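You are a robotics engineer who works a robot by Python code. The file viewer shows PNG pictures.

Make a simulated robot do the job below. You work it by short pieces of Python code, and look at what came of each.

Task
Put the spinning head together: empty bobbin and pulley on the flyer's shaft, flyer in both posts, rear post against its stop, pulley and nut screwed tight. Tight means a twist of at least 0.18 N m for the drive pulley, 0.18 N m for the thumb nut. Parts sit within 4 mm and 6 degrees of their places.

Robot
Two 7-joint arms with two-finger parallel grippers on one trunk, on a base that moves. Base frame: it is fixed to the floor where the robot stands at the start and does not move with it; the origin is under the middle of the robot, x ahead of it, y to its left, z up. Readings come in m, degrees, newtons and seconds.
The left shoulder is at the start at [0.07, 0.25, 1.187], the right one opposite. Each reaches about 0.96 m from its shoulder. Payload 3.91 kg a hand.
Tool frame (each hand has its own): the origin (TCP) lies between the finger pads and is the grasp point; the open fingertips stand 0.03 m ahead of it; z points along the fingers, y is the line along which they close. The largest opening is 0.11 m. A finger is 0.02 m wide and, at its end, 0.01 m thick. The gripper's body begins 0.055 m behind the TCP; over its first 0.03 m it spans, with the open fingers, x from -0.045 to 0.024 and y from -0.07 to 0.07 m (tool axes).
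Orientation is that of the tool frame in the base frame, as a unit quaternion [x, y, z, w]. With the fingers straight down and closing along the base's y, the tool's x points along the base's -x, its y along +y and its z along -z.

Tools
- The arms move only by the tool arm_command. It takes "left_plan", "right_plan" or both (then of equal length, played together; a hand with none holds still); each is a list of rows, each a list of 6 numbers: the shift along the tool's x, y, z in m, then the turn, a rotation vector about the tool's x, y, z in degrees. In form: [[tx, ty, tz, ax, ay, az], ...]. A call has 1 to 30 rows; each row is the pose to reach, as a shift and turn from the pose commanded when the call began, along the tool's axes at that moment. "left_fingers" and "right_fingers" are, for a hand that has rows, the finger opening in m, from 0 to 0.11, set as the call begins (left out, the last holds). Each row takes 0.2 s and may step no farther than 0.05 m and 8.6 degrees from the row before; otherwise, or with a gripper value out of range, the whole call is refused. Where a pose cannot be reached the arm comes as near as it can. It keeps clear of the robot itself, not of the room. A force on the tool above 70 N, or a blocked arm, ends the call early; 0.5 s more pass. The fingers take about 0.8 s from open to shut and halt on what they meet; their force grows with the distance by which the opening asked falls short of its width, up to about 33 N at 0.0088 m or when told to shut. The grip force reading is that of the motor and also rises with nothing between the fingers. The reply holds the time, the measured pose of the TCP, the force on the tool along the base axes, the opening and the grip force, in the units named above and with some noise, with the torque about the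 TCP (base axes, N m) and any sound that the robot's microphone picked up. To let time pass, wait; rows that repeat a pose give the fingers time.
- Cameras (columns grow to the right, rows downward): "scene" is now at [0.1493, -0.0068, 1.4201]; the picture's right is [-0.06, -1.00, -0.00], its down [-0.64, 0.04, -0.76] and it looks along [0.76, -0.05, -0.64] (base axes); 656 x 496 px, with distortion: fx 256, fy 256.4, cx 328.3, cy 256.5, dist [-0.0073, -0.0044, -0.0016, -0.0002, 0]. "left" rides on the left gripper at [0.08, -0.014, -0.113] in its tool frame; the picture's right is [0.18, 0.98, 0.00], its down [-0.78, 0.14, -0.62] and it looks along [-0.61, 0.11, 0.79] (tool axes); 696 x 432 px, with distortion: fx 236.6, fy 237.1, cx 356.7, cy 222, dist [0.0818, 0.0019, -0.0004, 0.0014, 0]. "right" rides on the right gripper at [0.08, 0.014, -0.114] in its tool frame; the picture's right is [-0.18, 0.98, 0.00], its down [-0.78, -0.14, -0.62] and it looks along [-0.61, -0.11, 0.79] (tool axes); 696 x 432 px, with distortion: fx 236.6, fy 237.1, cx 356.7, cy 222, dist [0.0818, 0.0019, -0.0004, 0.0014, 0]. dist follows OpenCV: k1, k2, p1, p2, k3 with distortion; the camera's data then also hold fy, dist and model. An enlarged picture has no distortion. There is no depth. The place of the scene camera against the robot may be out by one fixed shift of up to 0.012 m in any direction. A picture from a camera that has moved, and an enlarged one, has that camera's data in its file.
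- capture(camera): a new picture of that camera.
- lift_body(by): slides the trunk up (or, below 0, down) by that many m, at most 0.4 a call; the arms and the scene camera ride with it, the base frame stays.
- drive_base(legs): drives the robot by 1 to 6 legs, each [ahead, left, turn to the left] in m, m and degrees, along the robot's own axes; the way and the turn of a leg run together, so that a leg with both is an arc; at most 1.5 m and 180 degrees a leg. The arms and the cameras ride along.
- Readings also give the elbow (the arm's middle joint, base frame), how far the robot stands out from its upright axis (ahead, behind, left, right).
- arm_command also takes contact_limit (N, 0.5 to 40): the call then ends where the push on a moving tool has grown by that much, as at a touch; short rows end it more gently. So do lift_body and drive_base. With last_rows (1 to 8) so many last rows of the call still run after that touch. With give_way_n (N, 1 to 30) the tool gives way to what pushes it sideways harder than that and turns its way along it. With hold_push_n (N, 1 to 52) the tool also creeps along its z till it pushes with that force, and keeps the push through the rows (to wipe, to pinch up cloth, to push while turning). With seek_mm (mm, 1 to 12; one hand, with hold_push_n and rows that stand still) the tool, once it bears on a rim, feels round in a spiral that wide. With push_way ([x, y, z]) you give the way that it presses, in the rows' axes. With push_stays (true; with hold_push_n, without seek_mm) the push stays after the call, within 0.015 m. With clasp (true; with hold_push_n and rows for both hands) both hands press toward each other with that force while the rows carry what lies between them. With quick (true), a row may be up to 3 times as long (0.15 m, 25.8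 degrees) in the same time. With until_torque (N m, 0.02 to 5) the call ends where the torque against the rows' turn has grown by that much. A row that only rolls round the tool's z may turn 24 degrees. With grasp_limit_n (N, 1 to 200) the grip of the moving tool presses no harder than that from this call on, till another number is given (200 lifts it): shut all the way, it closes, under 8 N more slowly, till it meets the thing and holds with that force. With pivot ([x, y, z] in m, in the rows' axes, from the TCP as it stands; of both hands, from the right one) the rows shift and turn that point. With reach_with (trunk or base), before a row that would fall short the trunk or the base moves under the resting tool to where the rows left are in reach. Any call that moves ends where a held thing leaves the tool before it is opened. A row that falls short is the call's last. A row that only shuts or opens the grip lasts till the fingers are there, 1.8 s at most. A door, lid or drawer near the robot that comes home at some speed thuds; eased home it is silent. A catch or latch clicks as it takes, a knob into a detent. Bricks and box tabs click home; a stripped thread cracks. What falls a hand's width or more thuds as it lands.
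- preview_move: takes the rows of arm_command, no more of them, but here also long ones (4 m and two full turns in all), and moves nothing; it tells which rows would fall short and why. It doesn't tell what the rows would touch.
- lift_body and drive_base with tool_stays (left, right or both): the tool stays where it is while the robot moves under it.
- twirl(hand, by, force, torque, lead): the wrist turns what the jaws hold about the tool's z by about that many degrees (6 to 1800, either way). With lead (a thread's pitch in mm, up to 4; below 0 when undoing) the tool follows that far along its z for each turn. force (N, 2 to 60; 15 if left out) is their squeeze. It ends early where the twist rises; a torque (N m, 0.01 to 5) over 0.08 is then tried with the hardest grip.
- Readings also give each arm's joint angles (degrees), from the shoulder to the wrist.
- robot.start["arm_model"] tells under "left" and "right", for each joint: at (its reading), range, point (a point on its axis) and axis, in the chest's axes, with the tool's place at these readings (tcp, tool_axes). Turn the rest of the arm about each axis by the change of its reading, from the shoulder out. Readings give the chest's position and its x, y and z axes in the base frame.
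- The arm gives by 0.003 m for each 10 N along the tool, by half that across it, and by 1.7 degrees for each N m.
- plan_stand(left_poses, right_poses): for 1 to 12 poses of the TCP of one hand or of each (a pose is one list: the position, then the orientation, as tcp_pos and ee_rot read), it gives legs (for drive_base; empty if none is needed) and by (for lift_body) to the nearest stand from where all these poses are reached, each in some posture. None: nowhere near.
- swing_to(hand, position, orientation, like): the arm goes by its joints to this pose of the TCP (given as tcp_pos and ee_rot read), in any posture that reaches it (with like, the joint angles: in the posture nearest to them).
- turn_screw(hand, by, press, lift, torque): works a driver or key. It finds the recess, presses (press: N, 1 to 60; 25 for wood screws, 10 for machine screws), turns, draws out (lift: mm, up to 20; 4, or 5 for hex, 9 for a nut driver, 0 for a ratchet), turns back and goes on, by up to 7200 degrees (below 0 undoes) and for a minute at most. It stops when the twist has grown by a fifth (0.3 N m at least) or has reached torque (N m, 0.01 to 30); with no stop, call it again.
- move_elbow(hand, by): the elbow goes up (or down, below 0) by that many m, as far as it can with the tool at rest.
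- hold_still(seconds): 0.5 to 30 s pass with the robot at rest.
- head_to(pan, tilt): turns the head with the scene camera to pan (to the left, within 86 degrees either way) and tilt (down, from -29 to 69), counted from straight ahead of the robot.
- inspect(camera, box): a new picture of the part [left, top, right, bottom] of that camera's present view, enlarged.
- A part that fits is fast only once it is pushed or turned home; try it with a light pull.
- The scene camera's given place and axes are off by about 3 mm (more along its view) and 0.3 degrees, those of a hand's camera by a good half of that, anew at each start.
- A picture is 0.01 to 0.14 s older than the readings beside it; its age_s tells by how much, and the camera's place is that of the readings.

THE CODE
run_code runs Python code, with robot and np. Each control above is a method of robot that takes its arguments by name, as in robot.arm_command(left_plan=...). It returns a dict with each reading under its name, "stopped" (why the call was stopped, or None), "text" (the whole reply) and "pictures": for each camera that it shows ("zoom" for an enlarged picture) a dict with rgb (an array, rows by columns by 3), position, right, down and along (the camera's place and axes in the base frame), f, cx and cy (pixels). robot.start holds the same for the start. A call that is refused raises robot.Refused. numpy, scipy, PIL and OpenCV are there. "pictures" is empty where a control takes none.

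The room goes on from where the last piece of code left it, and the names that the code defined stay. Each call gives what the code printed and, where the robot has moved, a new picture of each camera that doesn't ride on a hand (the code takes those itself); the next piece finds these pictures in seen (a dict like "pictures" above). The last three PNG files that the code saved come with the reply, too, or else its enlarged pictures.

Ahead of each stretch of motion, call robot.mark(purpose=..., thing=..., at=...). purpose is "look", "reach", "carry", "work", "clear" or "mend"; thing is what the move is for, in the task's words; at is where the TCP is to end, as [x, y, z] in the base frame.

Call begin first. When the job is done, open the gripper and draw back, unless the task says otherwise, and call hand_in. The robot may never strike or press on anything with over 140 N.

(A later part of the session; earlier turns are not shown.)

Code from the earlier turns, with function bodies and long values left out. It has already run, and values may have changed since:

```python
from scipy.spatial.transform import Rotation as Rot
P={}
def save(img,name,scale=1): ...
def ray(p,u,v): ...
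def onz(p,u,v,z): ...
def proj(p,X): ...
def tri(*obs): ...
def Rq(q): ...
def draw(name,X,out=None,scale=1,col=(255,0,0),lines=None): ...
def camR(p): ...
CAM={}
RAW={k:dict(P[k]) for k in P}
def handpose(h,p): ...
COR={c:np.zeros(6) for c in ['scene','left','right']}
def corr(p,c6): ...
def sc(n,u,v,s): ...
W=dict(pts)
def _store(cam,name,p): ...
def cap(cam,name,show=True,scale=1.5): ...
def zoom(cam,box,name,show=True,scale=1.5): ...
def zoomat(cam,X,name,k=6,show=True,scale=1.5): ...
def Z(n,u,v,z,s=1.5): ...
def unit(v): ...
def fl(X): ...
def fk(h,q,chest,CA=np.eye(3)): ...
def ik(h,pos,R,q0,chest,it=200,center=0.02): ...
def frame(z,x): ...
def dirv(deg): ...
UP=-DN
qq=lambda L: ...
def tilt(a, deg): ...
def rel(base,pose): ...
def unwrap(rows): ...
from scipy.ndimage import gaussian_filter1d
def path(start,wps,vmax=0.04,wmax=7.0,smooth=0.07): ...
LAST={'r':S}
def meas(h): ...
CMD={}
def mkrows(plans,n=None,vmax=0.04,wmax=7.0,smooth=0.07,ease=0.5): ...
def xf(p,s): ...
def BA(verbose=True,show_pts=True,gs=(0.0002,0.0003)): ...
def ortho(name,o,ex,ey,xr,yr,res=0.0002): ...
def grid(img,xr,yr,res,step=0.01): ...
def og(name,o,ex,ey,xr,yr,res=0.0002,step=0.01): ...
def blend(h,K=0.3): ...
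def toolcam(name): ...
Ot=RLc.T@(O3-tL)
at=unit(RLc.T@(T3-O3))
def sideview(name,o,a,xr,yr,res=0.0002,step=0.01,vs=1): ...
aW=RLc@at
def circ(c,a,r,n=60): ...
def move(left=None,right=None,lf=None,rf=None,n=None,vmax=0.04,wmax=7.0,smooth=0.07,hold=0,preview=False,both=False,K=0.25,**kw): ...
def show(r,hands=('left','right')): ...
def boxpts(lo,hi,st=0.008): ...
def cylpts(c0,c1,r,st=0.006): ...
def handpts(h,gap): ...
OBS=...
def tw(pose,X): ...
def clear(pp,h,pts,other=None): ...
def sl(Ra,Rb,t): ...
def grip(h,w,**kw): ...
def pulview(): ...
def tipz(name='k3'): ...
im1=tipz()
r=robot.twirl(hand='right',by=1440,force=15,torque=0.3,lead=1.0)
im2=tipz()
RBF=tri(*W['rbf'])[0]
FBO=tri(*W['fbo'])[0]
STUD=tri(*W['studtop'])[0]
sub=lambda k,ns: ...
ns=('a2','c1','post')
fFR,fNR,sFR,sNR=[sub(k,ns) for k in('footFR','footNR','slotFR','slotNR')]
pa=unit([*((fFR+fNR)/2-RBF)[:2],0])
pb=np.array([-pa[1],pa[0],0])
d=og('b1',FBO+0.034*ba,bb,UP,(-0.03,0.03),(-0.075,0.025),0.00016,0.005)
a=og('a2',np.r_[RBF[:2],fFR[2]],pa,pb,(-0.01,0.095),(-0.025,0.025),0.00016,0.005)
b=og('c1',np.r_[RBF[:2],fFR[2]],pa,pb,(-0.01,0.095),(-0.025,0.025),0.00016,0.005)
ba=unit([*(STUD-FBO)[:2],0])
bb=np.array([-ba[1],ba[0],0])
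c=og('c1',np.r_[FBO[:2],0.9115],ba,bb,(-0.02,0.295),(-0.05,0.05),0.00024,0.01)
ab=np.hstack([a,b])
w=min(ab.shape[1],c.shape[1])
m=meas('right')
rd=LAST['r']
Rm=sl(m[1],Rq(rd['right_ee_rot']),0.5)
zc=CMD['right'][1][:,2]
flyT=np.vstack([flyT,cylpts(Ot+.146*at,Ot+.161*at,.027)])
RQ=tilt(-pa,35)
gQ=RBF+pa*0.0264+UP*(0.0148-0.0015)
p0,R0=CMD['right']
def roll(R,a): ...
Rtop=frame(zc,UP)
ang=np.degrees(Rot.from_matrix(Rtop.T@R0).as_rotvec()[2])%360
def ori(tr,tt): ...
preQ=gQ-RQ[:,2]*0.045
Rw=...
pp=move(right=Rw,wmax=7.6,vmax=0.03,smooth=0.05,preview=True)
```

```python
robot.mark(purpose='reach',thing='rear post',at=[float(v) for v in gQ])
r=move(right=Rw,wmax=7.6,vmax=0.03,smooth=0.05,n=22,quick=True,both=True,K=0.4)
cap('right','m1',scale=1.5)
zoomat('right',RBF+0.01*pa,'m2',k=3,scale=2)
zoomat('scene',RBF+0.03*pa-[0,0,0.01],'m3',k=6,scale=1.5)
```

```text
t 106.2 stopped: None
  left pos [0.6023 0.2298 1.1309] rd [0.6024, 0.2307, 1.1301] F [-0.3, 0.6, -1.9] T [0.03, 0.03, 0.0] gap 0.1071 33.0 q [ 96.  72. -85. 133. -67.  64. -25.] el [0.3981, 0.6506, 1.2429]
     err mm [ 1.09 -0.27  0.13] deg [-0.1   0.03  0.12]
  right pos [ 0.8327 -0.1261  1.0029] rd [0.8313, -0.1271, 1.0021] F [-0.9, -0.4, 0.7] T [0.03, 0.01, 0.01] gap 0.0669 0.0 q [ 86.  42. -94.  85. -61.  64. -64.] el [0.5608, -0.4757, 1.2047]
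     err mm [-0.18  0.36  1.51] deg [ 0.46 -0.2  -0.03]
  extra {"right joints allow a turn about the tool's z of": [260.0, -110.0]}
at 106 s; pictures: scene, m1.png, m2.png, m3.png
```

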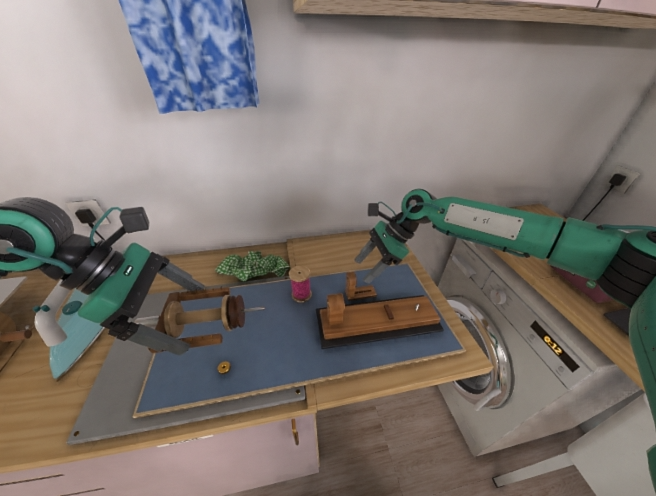

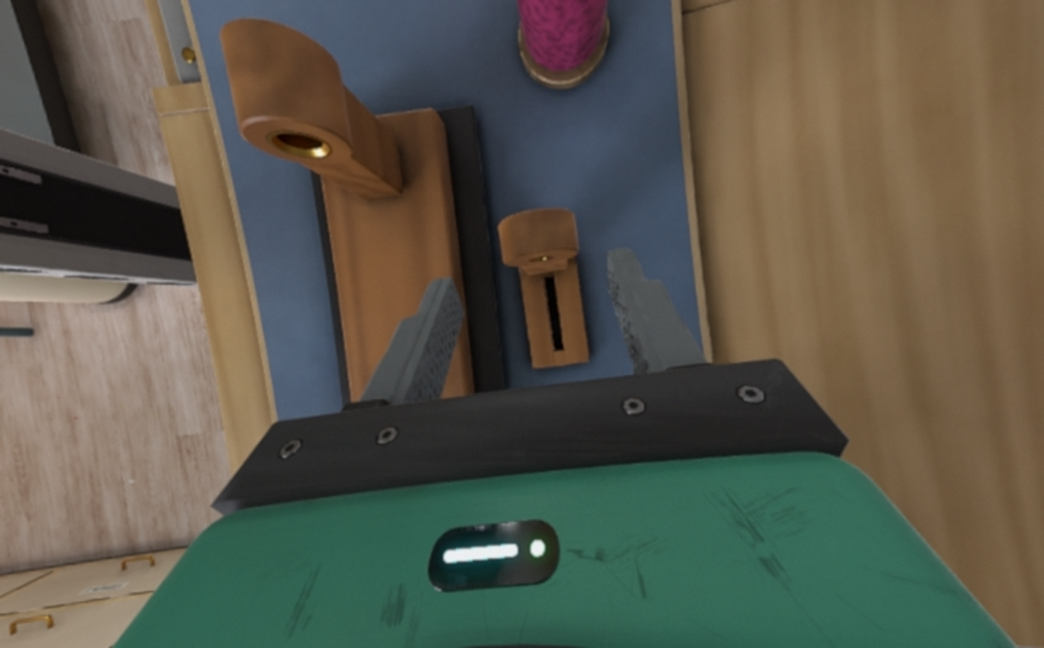

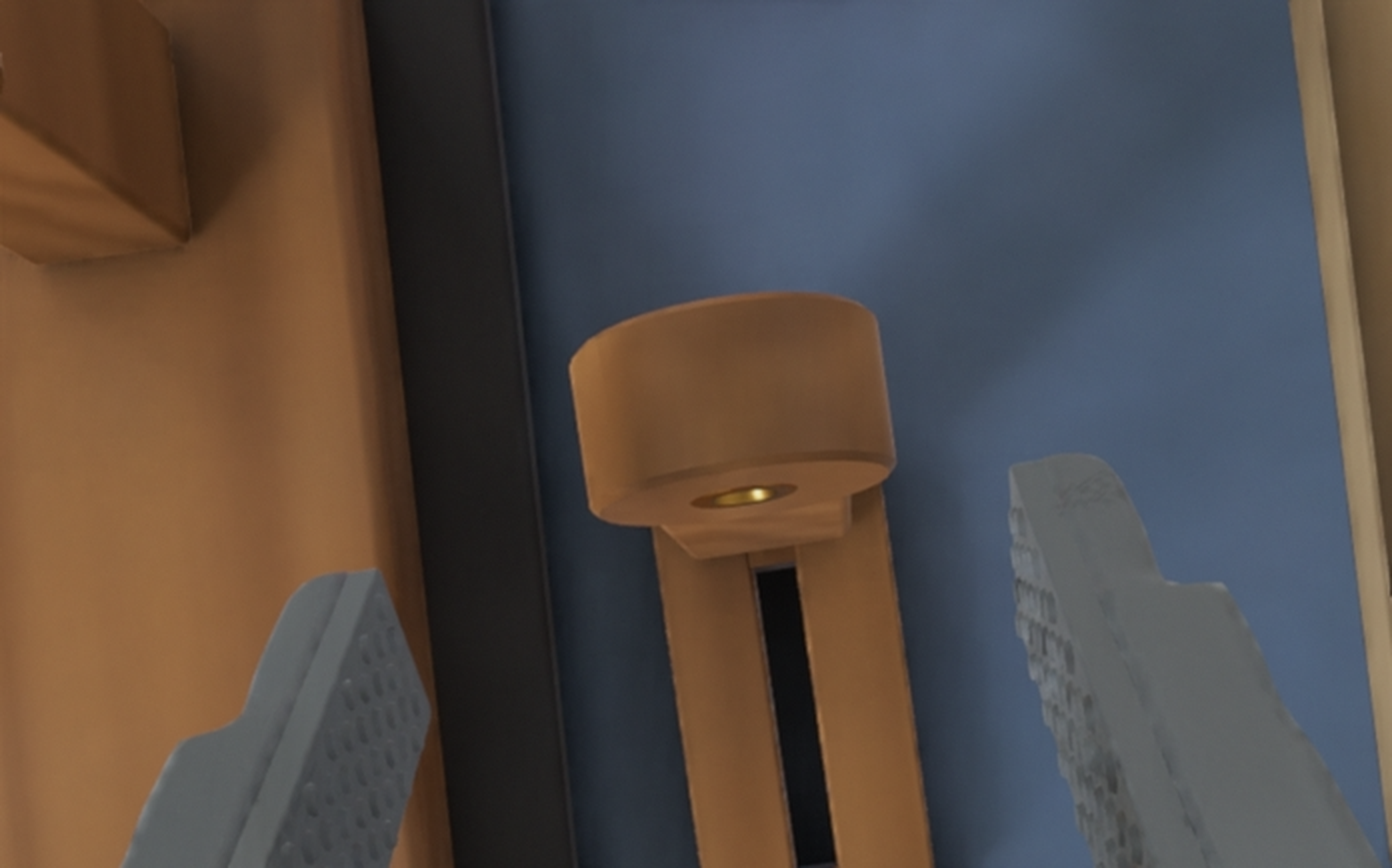

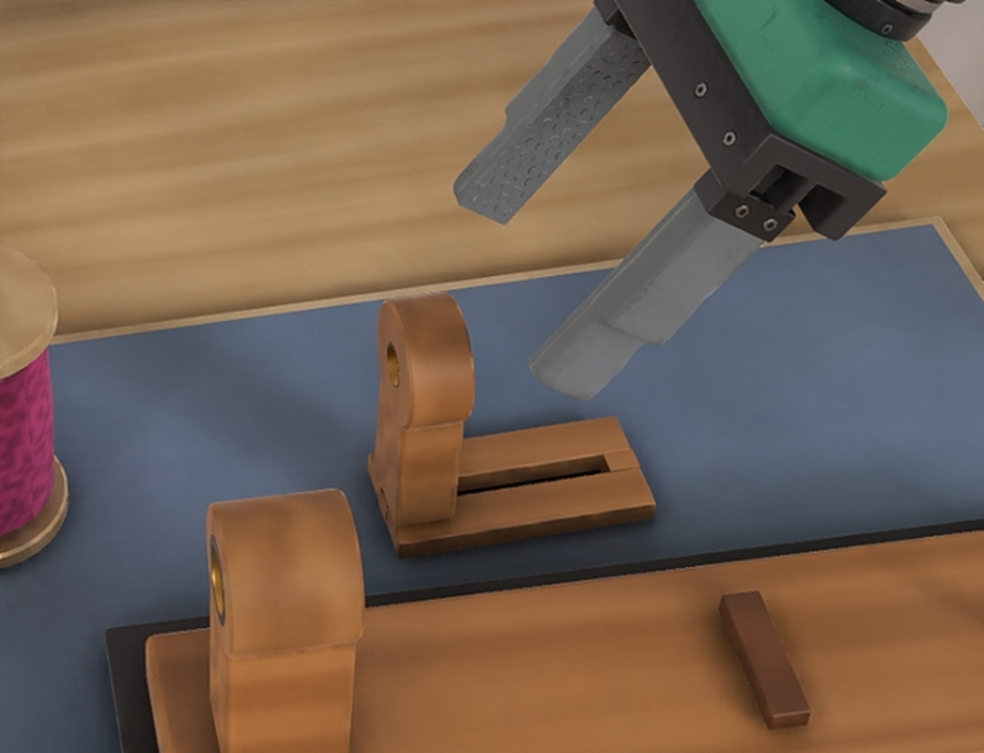

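```python
zoom('right',[260,125,460,250],'m4',show=False)
a=og('m4',np.r_[RBF[:2],0.8892],pa,pb,(-0.01,0.095),(-0.025,0.025),0.00016,0.005)
b=og('m4',np.r_[RBF[:2],0.9495],pa,pb,(-0.01,0.095),(-0.025,0.025),0.00016,0.005)
save(np.hstack([a,b]),'o1')
zoom('right',[120,10,330,140],'m5',scale=1.5)
```

```text
at 106 s; pictures: o1.png, m5.png
```

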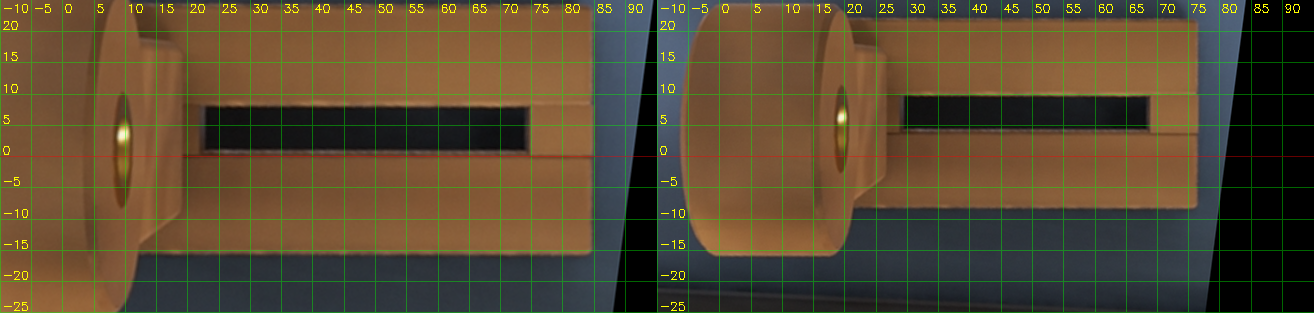

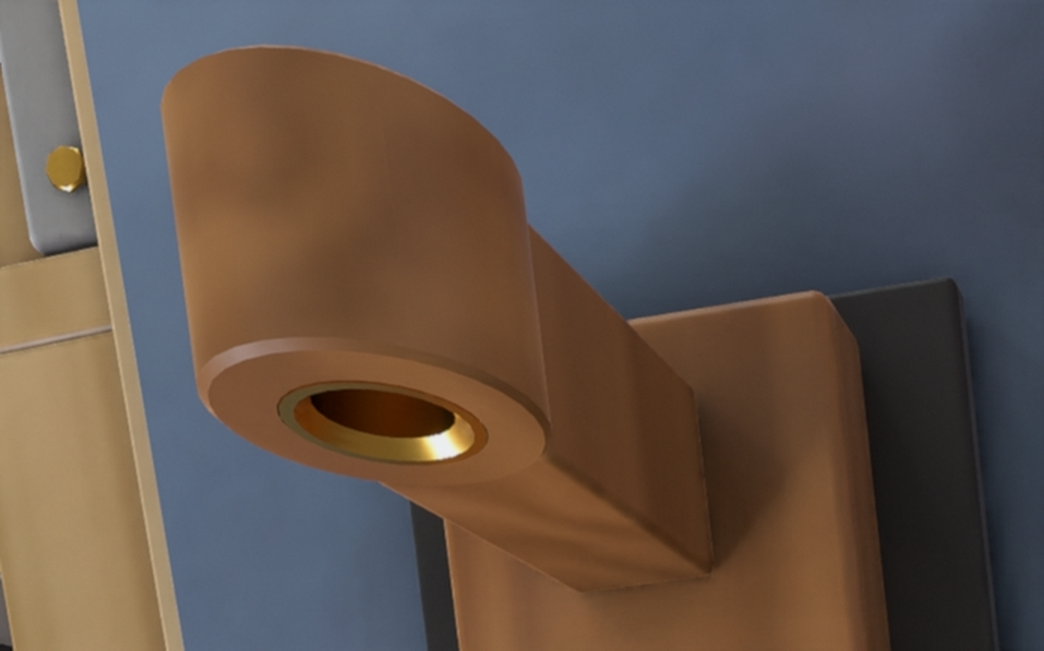

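```python
def tocmd(name,X):
    h=CAM[name]; t,R=handpose(h,RAW[name]); return X-t+CMD[h][0]
Q=tocmd('m4',np.r_[RBF[:2],0.9495]+0.00425*pb-0.0004*pa); Q[2]=0.9495
gQ=Q+pa*0.0264+UP*0.0148
robot.mark(purpose='reach',thing='rear post',at=[float(v) for v in gQ])
r=move(right=[(gQ-RQ[:,2]*0.02,RQ),(gQ,RQ)],n=6,rf=0.056,hold=1)
ax_p=RQ.T@pa; ax_b=RQ.T@pb; ax_u=RQ.T@UP; Qt=RQ.T@(Q-gQ)
def postview(name='n1',xr=(-0.015,0.09)):
    zoom('right',[260,140,460,265],name,show=False); P[name+'t']=toolcam(name)
    a=og(name+'t',Qt-0.06*ax_u,ax_p,ax_b,xr,(-0.035,0.035),0.00016,0.005)
    b=og(name+'t',Qt,ax_p,ax_b,xr,(-0.035,0.035),0.00016,0.005)
    return np.hstack([a,b])
save(postview(),'o1')
zoomat('scene',RBF+0.03*pa-[0,0,0.01],'m3',k=7,scale=1)
```

```text
t 107.8 stopped: None
  right pos [ 0.8335 -0.0989  0.963 ] rd [0.8335, -0.1001, 0.9636] F [-0.4, -0.4, -0.2] T [-0.01, 0.02, -0.02] gap 0.0556 0.0 q [ 83.  38. -95.  83. -63.  61. -63.] el [0.573, -0.4561, 1.1848]
     err mm [ 0.16  1.43 -1.29] deg [ 0.36 -0.06 -0.16]
  extra {"right joints allow a turn about the tool's z of": [270.0, -110.0]}
at 108 s; pictures: scene, o1.png, m3.png
```

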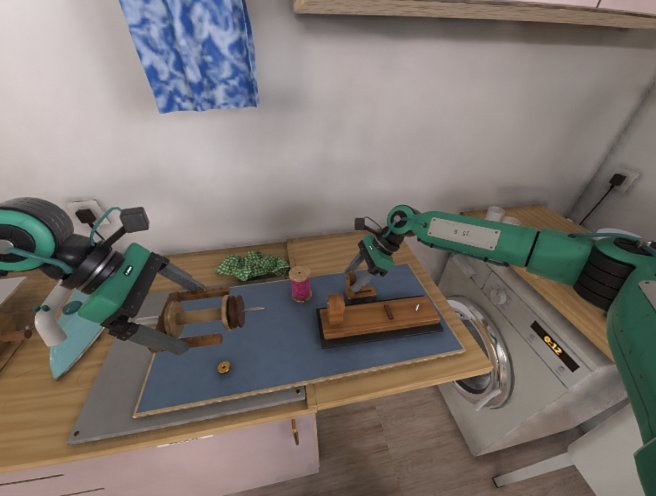

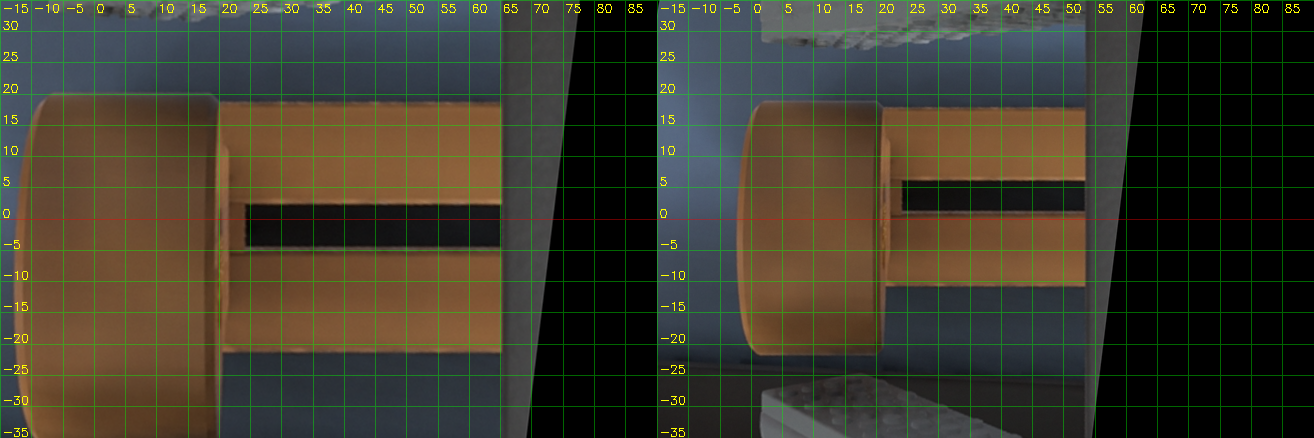

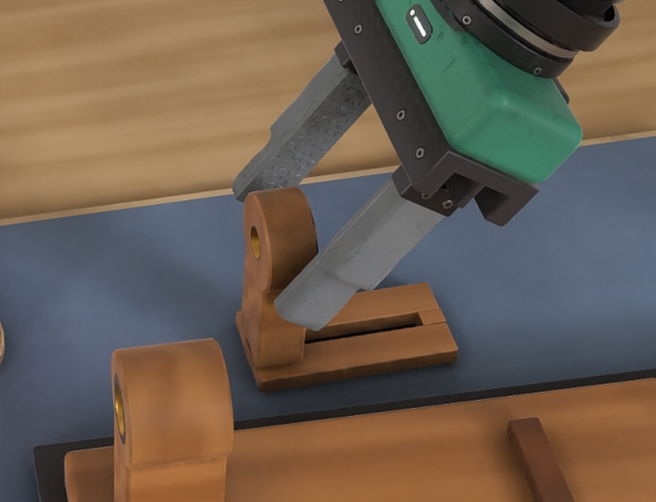

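```python
p0,R0=CMD['right']
r=move(right=[(p0-0.00135*pb,R0)],n=1,K=0.2)
grip('right',0.0)
save(postview('n2'),'o1')
```

```text
t 109.0 stopped: None
  right pos [ 0.8322 -0.0988  0.9639] rd [0.8332, -0.0992, 0.9636] F [-0.4, -1.3, -0.6] T [0.02, 0.01, -0.01] gap 0.0556 0.1 q [ 83.  38. -95.  83. -63.  60. -63.] el [0.5713, -0.4535, 1.1835]
     err mm [ 0.14  1.45 -0.14] deg [ 0.29 -0.01 -0.15]
  extra {"right joints allow a turn about the tool's z of": [270.0, -110.0]}
t 110.0 stopped: None
  right pos [ 0.8334 -0.0989  0.9634] rd [0.8336, -0.0995, 0.9635] F [-1.4, 0.5, -0.1] T [0.02, 0.0, 0.0] gap 0.0391 32.2 q [ 83.  38. -95.  83. -63.  61. -63.] el [0.5713, -0.4535, 1.1835]
     err mm [ 1.23  1.12 -0.56] deg [ 0.23  0.13 -0.01]
  extra {'left_mean force': [0.15, -0.11, -1.44], 'right_mean force': [-0.08, 0.05, -0.11], "right joints allow a turn about the tool's z of": [270.0, -110.0]}
at 110 s; pictures: scene, o1.png
```

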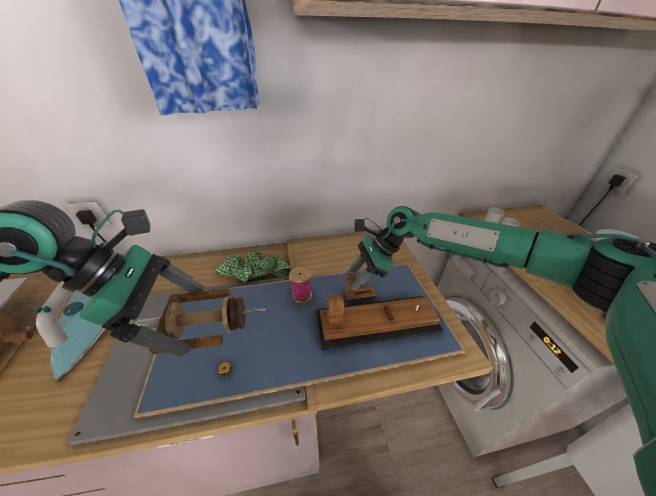

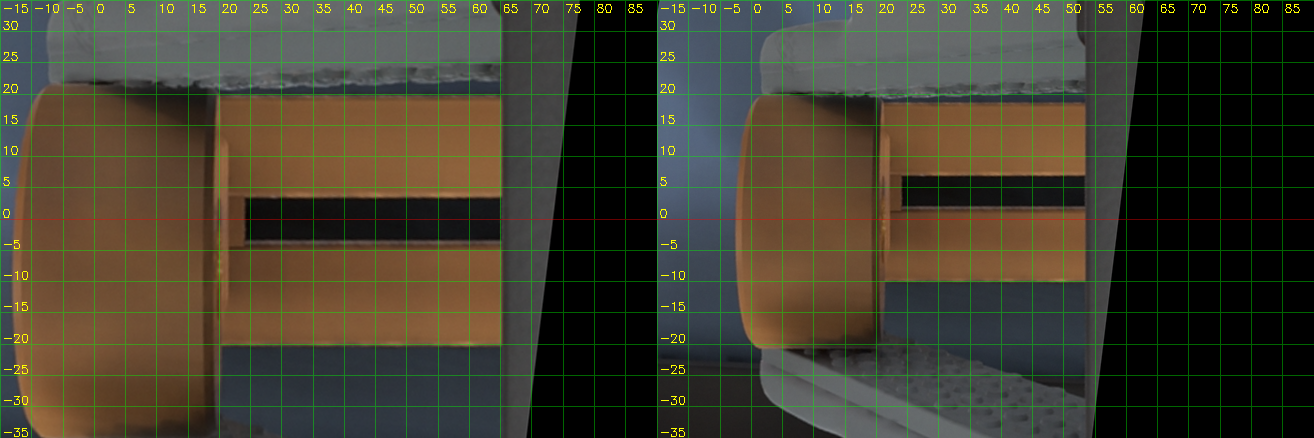

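```python
Qt=Qt+0.0012*ax_p-0.0003*ax_b
W['fbi']=[sc('b1',501,522,2),sc('b2',1349,376,2),sc('m5',385,423,1.5)]
W['brass'].append(sc('m5',65,168,1.5)); W['fbo'].append(sc('m3',217,577,1)) if False else None
W['footFR'].append(('m4',)+tuple(proj('m4',np.r_[RBF[:2],0.8892]+0.0846*pa+0.0240*pb))); W['footNR'].append(('m4',)+tuple(proj('m4',np.r_[RBF[:2],0.8892]+0.0846*pa-0.0158*pb)))
COR_keep={k:v.copy() for k,v in COR.items()}
BA(gs=(0.001,0.002),show_pts=False)
for k in('fbi','fbo','studtop','studbase','stopNR','stopFR','nut'): print(k,tri(*W[k]))
print(Qt, 'bearing z in hand',(CMD['right'][0]+CMD['right'][1]@Qt))
```

```text
rms 0.4152864191581877 1.8636578092245428
scene [ 7.5944  2.9514 11.1008] [ 0.1118  0.1766 -0.0003] [1.1303 1.0325 0.9447] [0.1014 0.1028 0.0864]
left [ 0.6048 -0.961  -0.373 ] [-0.0489 -0.0055 -0.1725] [0.2037 0.3744 0.5911] [0.0912 0.0742 0.0675]
right [ 1.7854 -2.6816  3.4149] [ 0.0107  0.0297 -0.1269] [0.2139 0.3702 0.5725] [0.0991 0.0784 0.0667]
[ 0.0237  0.0458  0.0251 -0.0639  0.0097  0.0555  0.0294] stand [-0.     -0.0017  0.0005] [0.0009 0.0011 0.0014]
fbi (array([ 0.7282, -0.0478,  0.979 ]), [0.0005, 0.0003, 0.0007])
fbo (array([ 0.7206, -0.0137,  0.9821]), [0.0, 0.001, 0.0004, 0.0008])
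studtop (array([ 0.7428, -0.2464,  0.9328]), [0.0006, 0.0012, 0.001, 0.002, 0.0012])
studbase (array([ 0.7428, -0.246 ,  0.914 ]), [0.0012, 0.0015, 0.001])
stopNR (array([ 0.7159, -0.1792,  0.9192]), [0.0009, 0.0014, 0.0013, 0.0003])
stopFR (array([ 0.7588, -0.1752,  0.9198]), [0.0012, 0.0013, 0.0015])
nut (array([0.6294, 0.2264, 0.8917]), [0.0001, 0.0011, 0.0005, 0.0015, 0.0008, 0.0005, 0.0009])
[ 0.0122 -0.0003  0.0266] bearing z in hand [ 0.8285 -0.0751  0.9492]
at 110 s; pictures: none, as the robot has not moved
```

```python
FBI=np.array([0.7258,-0.0487,0.9805]); B0=FBI-0.0355*ba
blend('left',0.6)
def alignL(a):  # left hand orientation that puts the shaft along a, arms level
    Fw=np.stack([a,-np.cross(UP,a)/np.linalg.norm(np.cross(UP,a)),np.zeros(3)],1); Fw[:,2]=np.cross(Fw[:,0],Fw[:,1])
    y=unit(np.array([0,1.,0])-at*at[1]); Ft=np.stack([at,y,np.cross(at,y)],1); return Fw@Ft.T
at=unit([at[0],0,at[2]]); Ot[1]=0.0
RI=alignL(ba); print(np.degrees(Rot.from_matrix(RI@CMD['left'][1].T).as_rotvec()))
preI=FBI+0.010*ba-RI@Ot
RS=tilt(-ba,35); waitR=B0+0.272*ba+0.028*UP-RS@Qt
postT=Qt+np.vstack([cylpts([0,0,0],[.02,0,0],.02),boxpts([0,-.014,-.06],[.02,.014,0]),boxpts([0,-.02,-.068],[.085,.02,-.06])])@np.stack([ax_p,ax_b,ax_u])
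OBS.pop('rear',None); BF=np.stack([ba,bb,UP])
OBS['base']=B0+np.vstack([boxpts([-.016,-.04,-.09],[.282,.04,-.068],.005),boxpts([.154,-.022,-.068],[.164,.022,-.061],.004),cylpts([.2335,0,-.068],[.2335,0,-.047],.003,.002)])@BF
p0,R0=CMD['right']; l0,RL0=CMD['left']
Rw=[(p0+[0,-0.003,0.06],R0),(np.r_[waitR[:2]+[0.035,0.05],waitR[2]+0.018],RS),(waitR,RS)]
Lw=[(np.array([0.665,0.06,1.125]),RL0),(preI+[-0.012,0.0,0.075],RI),(preI,RI)]
pp=move(left=Lw,right=Rw,vmax=0.027,smooth=0.05,preview=True)
Lp=np.vstack([handpts('left',0.107),flyT]); Rp=np.vstack([handpts('right',0.04),postT])
clear(pp,'right',Rp,Lp); clear(pp,'left',Lp)
```

```text
[-0.3022 -0.0782 -0.2596]
left rows 18 max step 0.027 0.05
right rows 18 max step 0.0169 0.25
every row is in reach
  full [98, 99, 101, 106, 117, 133, 149, 165, 182, 199, 215, 232, 248, 264, 279, 294, 308, 315]
  front [64, 61, 62, 66, 72, 82, 94, 106, 118, 131, 144, 158, 173, 186, 198, 211, 223, 229]
  base [39, 39, 40, 44, 44, 42, 40, 38, 38, 38, 39, 35, 31, 25, 20, 22, 30, 28]
  mat [8, 25, 41, 54, 60, 63, 65, 67, 68, 70, 72, 74, 75, 74, 71, 66, 61, 59]
  other [255, 234, 209, 184, 164, 147, 131, 116, 101, 88, 76, 60, 43, 26, 16, 10, 22, 28]
  full [215, 199, 185, 174, 165, 160, 150, 143, 138, 133, 129, 130, 134, 140, 141, 134, 127, 123]
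  front [171, 152, 135, 117, 99, 87, 79, 73, 66, 58, 51, 43, 41, 48, 33, 14, 8, 3]
  base [218, 202, 187, 176, 168, 163, 159, 155, 149, 143, 137, 126, 117, 108, 88, 64, 41, 31]
  mat [196, 196, 195, 194, 193, 192, 190, 186, 180, 174, 168, 162, 155, 147, 133, 110, 83, 70]
at 110 s; pictures: scene
```

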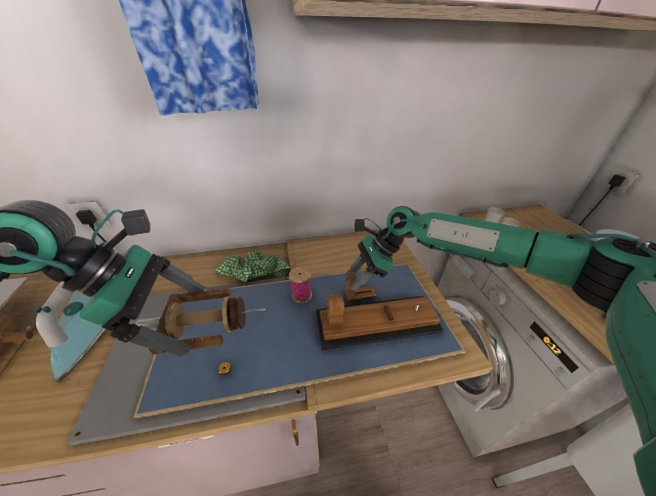

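```python
EARLY={}
def mkrows(plans,n=None,vmax=0.04,wmax=7.0,smooth=0.07,ease=0.5):
    F={h:path(CMD[h],w,vmax,wmax,smooth) for h,w in plans.items()}
    N=n or int(np.ceil(max(v[1] for v in F.values())))+1
    out={}
    for h in plans:
        M=N-EARLY.get(h,0); w=np.ones(M)
        if M>2: w[0]=w[-1]=ease
        out[h]=[F[h][0](x) for x in np.cumsum(w)/w.sum()]; out[h]+=[out[h][-1]]*(N-M)
    return out
OBS['front']=B0+np.vstack([cylpts([0,0,0],[.0355,0,0],.02,.003),boxpts([0,-.014,-.068],[.0355,.014,0],.003)])@BF
EARLY['right']=4
pp=mkrows({'left':Lw,'right':Rw},n=19,vmax=0.027,smooth=0.05); clear(pp,'right',Rp,Lp)
robot.mark(purpose='carry',thing='flyer to the front post (left hand), rear post to the stud (right hand)',at=[float(v) for v in preI])
r=move(left=Lw,right=Rw,n=19,vmax=0.027,smooth=0.05,hold=1,K=0.4); EARLY.clear()
cap('left','p1');cap('right','p2')
zoomat('scene',B0+0.17*ba,'p3',k=3.2,scale=2)
```

```text
full [98, 99, 103, 114, 132, 152, 172, 192, 212, 232, 252, 271, 289, 306, 315, 315, 315, 315, 315]
  front [66, 63, 65, 71, 82, 96, 112, 129, 146, 164, 182, 198, 213, 228, 236, 236, 236, 236, 236]
  base [39, 39, 42, 44, 42, 39, 38, 38, 40, 35, 30, 22, 20, 29, 28, 28, 28, 28, 28]
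  mat [10, 30, 49, 59, 63, 65, 67, 70, 72, 74, 75, 73, 68, 62, 59, 59, 59, 59, 59]
  other [256, 237, 212, 193, 179, 167, 156, 146, 136, 123, 110, 95, 81, 68, 52, 34, 29, 28, 28]
t 114.7 stopped: None
  left pos [ 0.7321 -0.1298  1.0034] rd [0.7332, -0.1295, 1.0037] F [-0.3, 0.6, -2.4] T [0.03, 0.0, 0.0] gap 0.1071 32.8 q [ 87.  12. -96.  94. -92.  48.  -3.] el [0.6475, 0.3442, 1.2036]
     err mm [-1.11 -2.73 -0.06] deg [-0.06 -0.15  0.24]
  right pos [ 0.7514 -0.31    1.0213] rd [0.7514, -0.3105, 1.0201] F [0.2, 0.0, -1.0] T [-0.02, -0.02, -0.03] gap 0.0391 32.9 q [ 88.  67. -94.  96. -58.  71. -74.] el [0.4242, -0.5796, 1.2197]
     err mm [ 0.73 -0.82 -1.97] deg [0.51 0.01 0.09]
  extra {"left joints allow a turn about the tool's z of": [160.0, -180.0], "right joints allow a turn about the tool's z of": [260.0, -100.0]}
at 115 s; pictures: scene, p1.png, p2.png, p3.png
```

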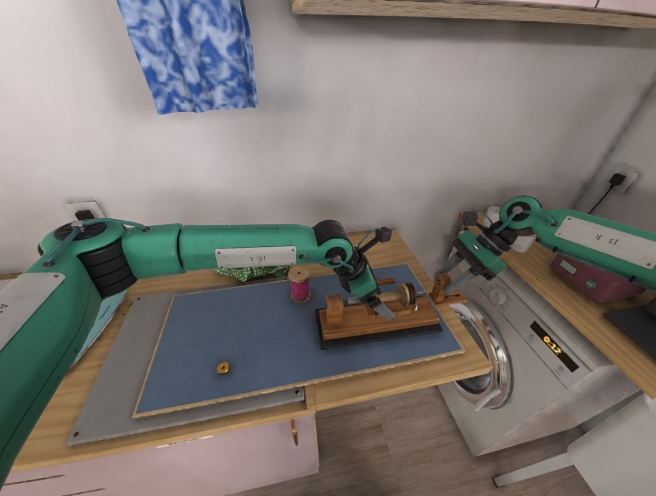

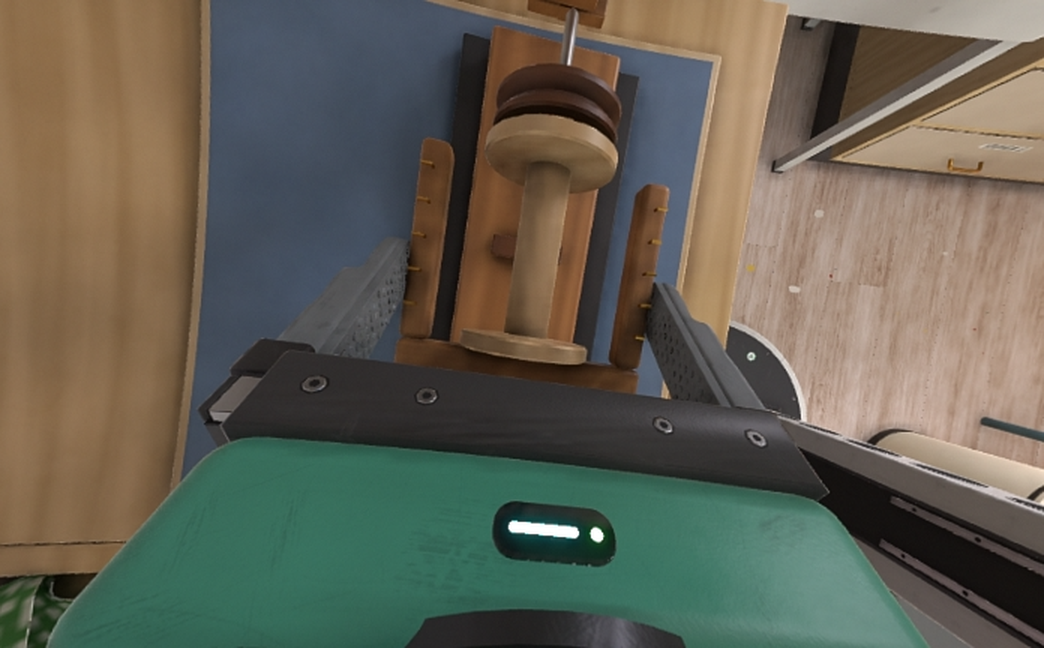

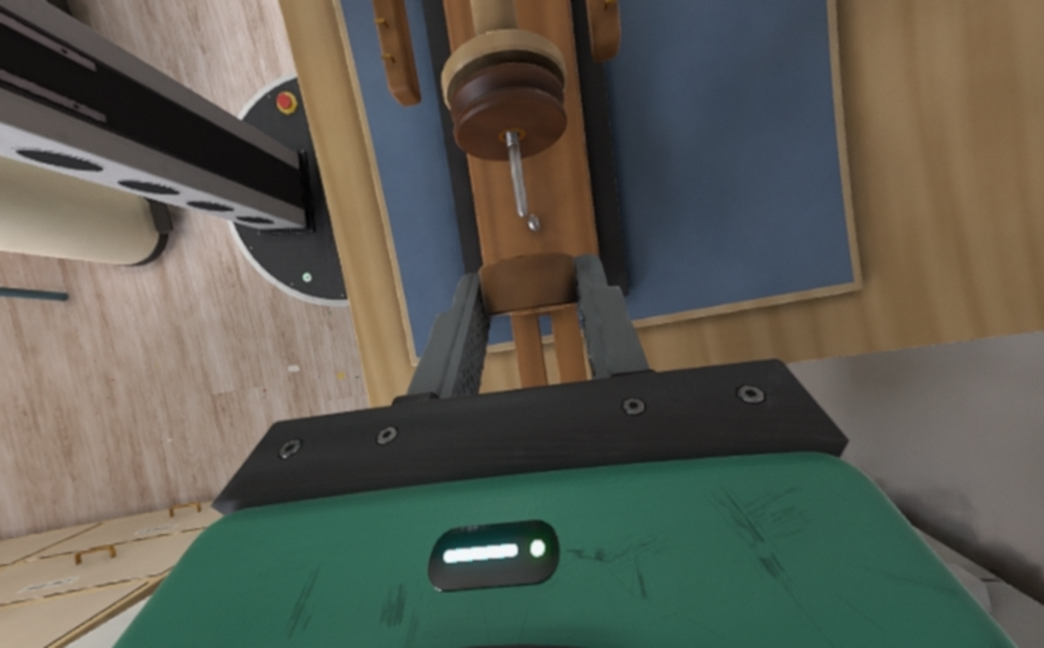

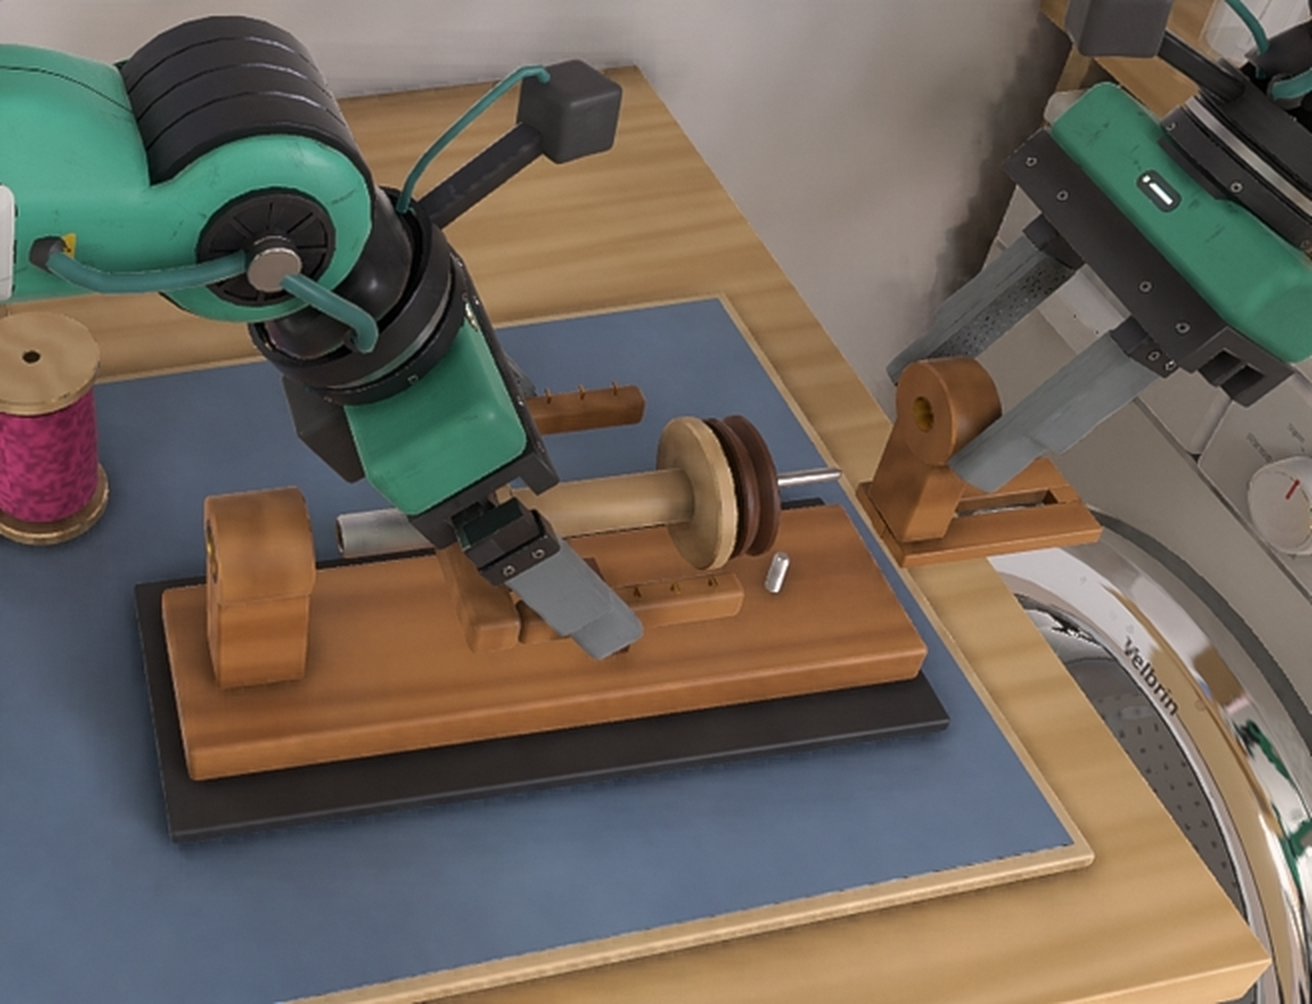

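```python
def sceneline(xr=(-0.01,0.30),yr=(-0.03,0.045),res=0.00023,k=3.6):
    zoomat('scene',B0+np.mean(xr)*ba,'q1',k=k,show=False)
    return sideview('q1',B0,ba,xr,yr,res,0.005 if res<0.00016 else 0.01)
i1,n1=sceneline(); i2,_=sceneline((-0.01,0.08),(-0.025,0.025),0.00013,6); i3,_=sceneline((0.17,0.255),(-0.025,0.025),0.00013,6)
i23=np.hstack([i2,i3]); w=min(i1.shape[1],i23.shape[1]); save(np.vstack([i1[:,:w],i23[:,:w]]),'o1'); print(n1)
zoom('left',[170,0,560,242],'q2',show=False)
a=og('q2',B0-0.068*UP,ba,bb,(0.09,0.30),(-0.06,0.06),0.00016*1.9,0.01); b=og('q2',B0,ba,bb,(0.09,0.27),(-0.06,0.06),0.00016*1.9,0.01)
zoom('right',[200,0,520,200],'q3',show=False)
c=og('q3',B0-0.068*UP,ba,bb,(0.09,0.30),(-0.06,0.06),0.00016*1.9,0.01); d=og('q3',B0,ba,bb,(0.11,0.29),(-0.06,0.06),0.00016*1.9,0.01)
save(np.vstack([np.hstack([a,b]),np.hstack([c,d])]),'o2')
```

```text
[0.7728 0.0727 0.6305]
at 115 s; pictures: o1.png, o2.png
```

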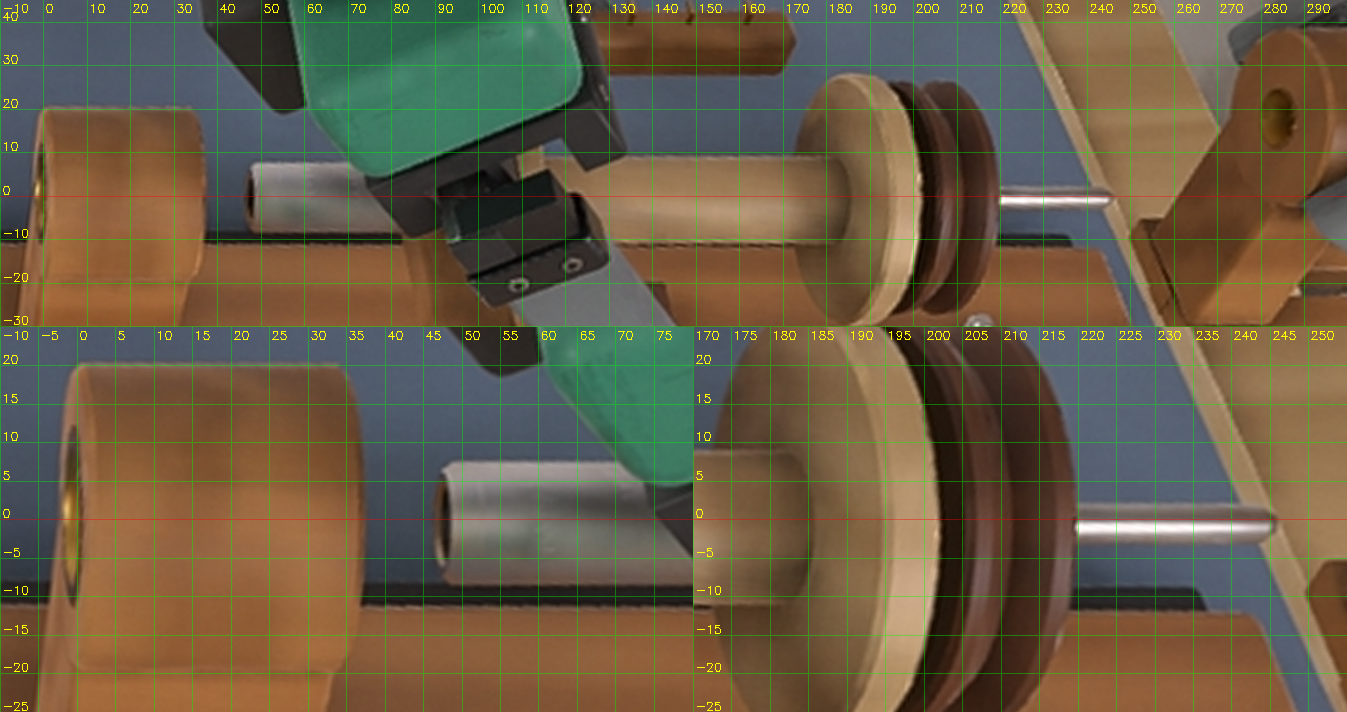

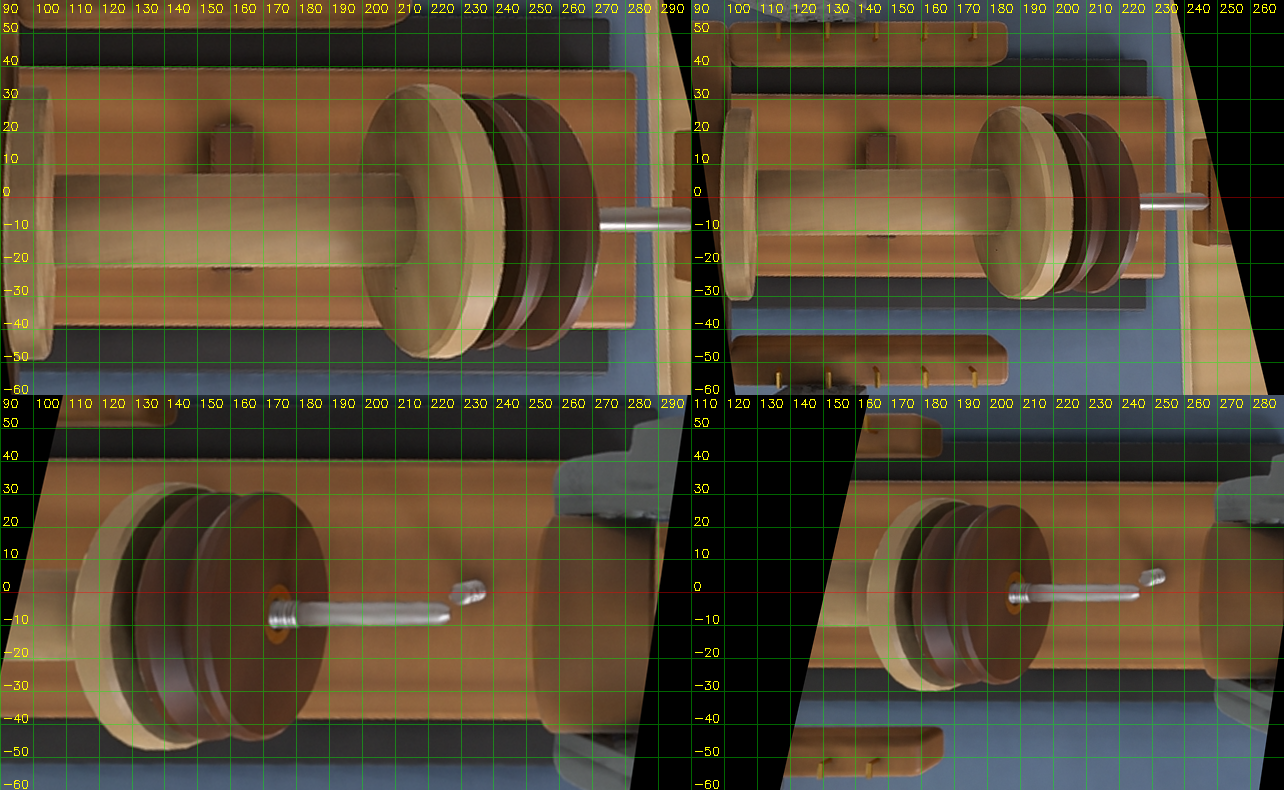

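```python
def Rz(d): return Rot.from_rotvec([0,0,np.radians(d)]).as_matrix()
ba=Rz(-0.2)@ba; bb=Rz(-0.2)@bb; B0=B0+0.0005*bb
l0,RL0=CMD['left']; nose=l0+RL0@Ot
RI=Rz(-0.32)@RL0; n1p=nose+0.002*bb-0.001*UP
goal=n1p-0.0452*ba-RI@Ot
robot.mark(purpose='carry',thing='flyer into the front post',at=[float(v) for v in goal])
r=move(left=[(n1p-0.005*ba-RI@Ot,RI),(goal,RI)],n=14,smooth=0.02,contact_limit=5,hold=2,K=0.1)
def views():
    i1,n1=sceneline((-0.01,0.25),(-0.045,0.03),0.0002,4.2)
    zoom('left',[170,0,560,242],'q2',show=False)
    a=og('q2',B0-0.068*UP,ba,bb,(0.05,0.29),(-0.055,0.055),0.00033,0.01); b=og('q2',B0,ba,bb,(0.03,0.22),(-0.055,0.055),0.00033,0.01)
    ab=np.hstack([a,b]); w=min(i1.shape[1],ab.shape[1]); save(np.vstack([i1[:,:w],ab[:,:w]]),'o1')
views()
```

```text
t 116.6 stopped: stopped in row 7 (left hand): the force on the tool changed by as much as was asked; the commanded pose now lies on the row's line, as far along as the tool got
  left pos [ 0.7331 -0.1139  1.0024] rd [0.7339, -0.1155, 1.0023] F [0.4, -1.3, -2.5] T [-0.06, 0.01, 0.0] gap 0.1071 33.3 q [ 87.  14. -96.  95. -91.  48.  -5.] el [0.6424, 0.3572, 1.2006]
     err mm [-0.27  0.81 -0.08] deg [-0.   -0.06  0.09]
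  extra {"left joints allow a turn about the tool's z of": [160.0, -180.0]}
at 117 s; pictures: scene, o1.png
```

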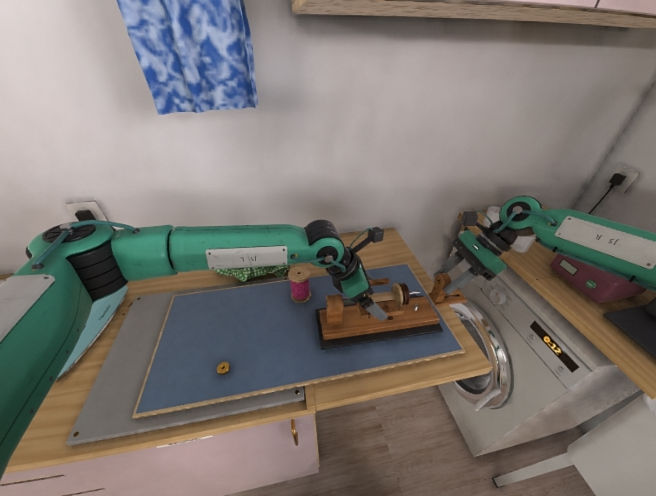

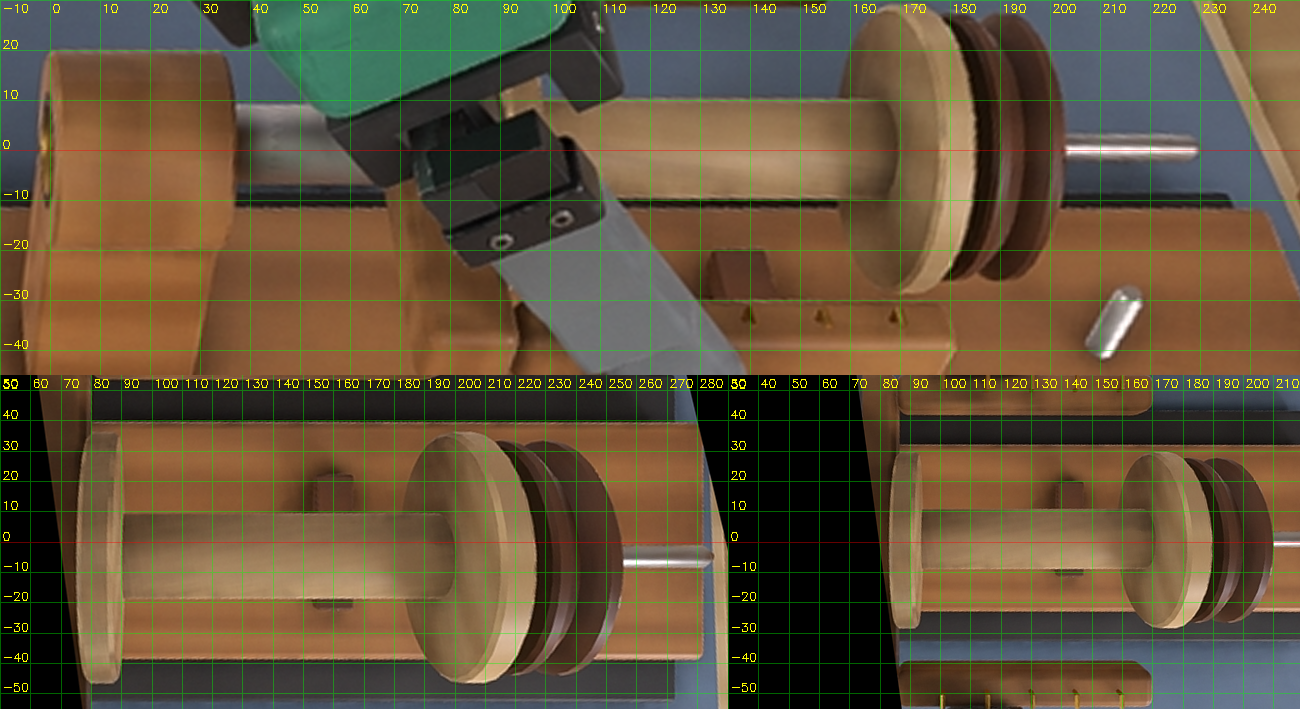

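```python
i2,_=sceneline((-0.01,0.08),(-0.025,0.025),0.00007,6)
def edges(name,o,ex,ey,xr,yr,res=0.00005,top=2,sep=0.003):
    im=ortho(name,o,ex,ey,xr,yr,res).astype(float).mean(1); g=np.linalg.norm(gaussian_filter1d(im,3,axis=0,order=1),axis=1); ys=np.arange(yr[1],yr[0],-res); out=[]
    for _ in range(top):
        i=np.argmax(g); out.append(round(ys[i]*1000,2)); g[np.abs(ys-ys[i])<sep]=0
    return sorted(out)
def mid(name,o,ex,ey,xr,half,tol=0.003,c=0):
    a=edges(name,o,ex,ey,xr,(c+half-tol,c+half+tol),top=1)[0]; b=edges(name,o,ex,ey,xr,(c-half-tol,c-half+tol),top=1)[0]; return round((a+b)/2,2),round(a-b,2)
print('tube',mid('q1',B0,ba,n1,(0.042,0.055),0.008),'post top',edges('q1',B0,ba,n1,(0.005,0.03),(0.016,0.024),top=1))
for u in(0.10,0.135,0.26): print('base',u,mid('q2',B0-0.071*UP,ba,bb,(u-.01,u+.01),0.04))
for u in(0.105,0.13,0.15): print('core',u,mid('q2',B0,ba,bb,(u-.005,u+.005),0.01))
print('shaft',mid('q2',B0,ba,bb,(0.213,0.222),0.0025,0.002))
save(i2,'o1')
```

```text
tube (np.float64(1.08), np.float64(15.95)) post top [np.float64(20.0)]
base 0.1 (np.float64(0.43), np.float64(79.45))
base 0.135 (np.float64(0.38), np.float64(79.45))
base 0.26 (np.float64(0.2), np.float64(79.4))
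core 0.105 (np.float64(0.95), np.float64(19.8))
core 0.13 (np.float64(1.05), np.float64(19.9))
core 0.15 (np.float64(1.08), np.float64(19.85))
shaft (np.float64(1.27), np.float64(4.25))
at 117 s; pictures: o1.png
```

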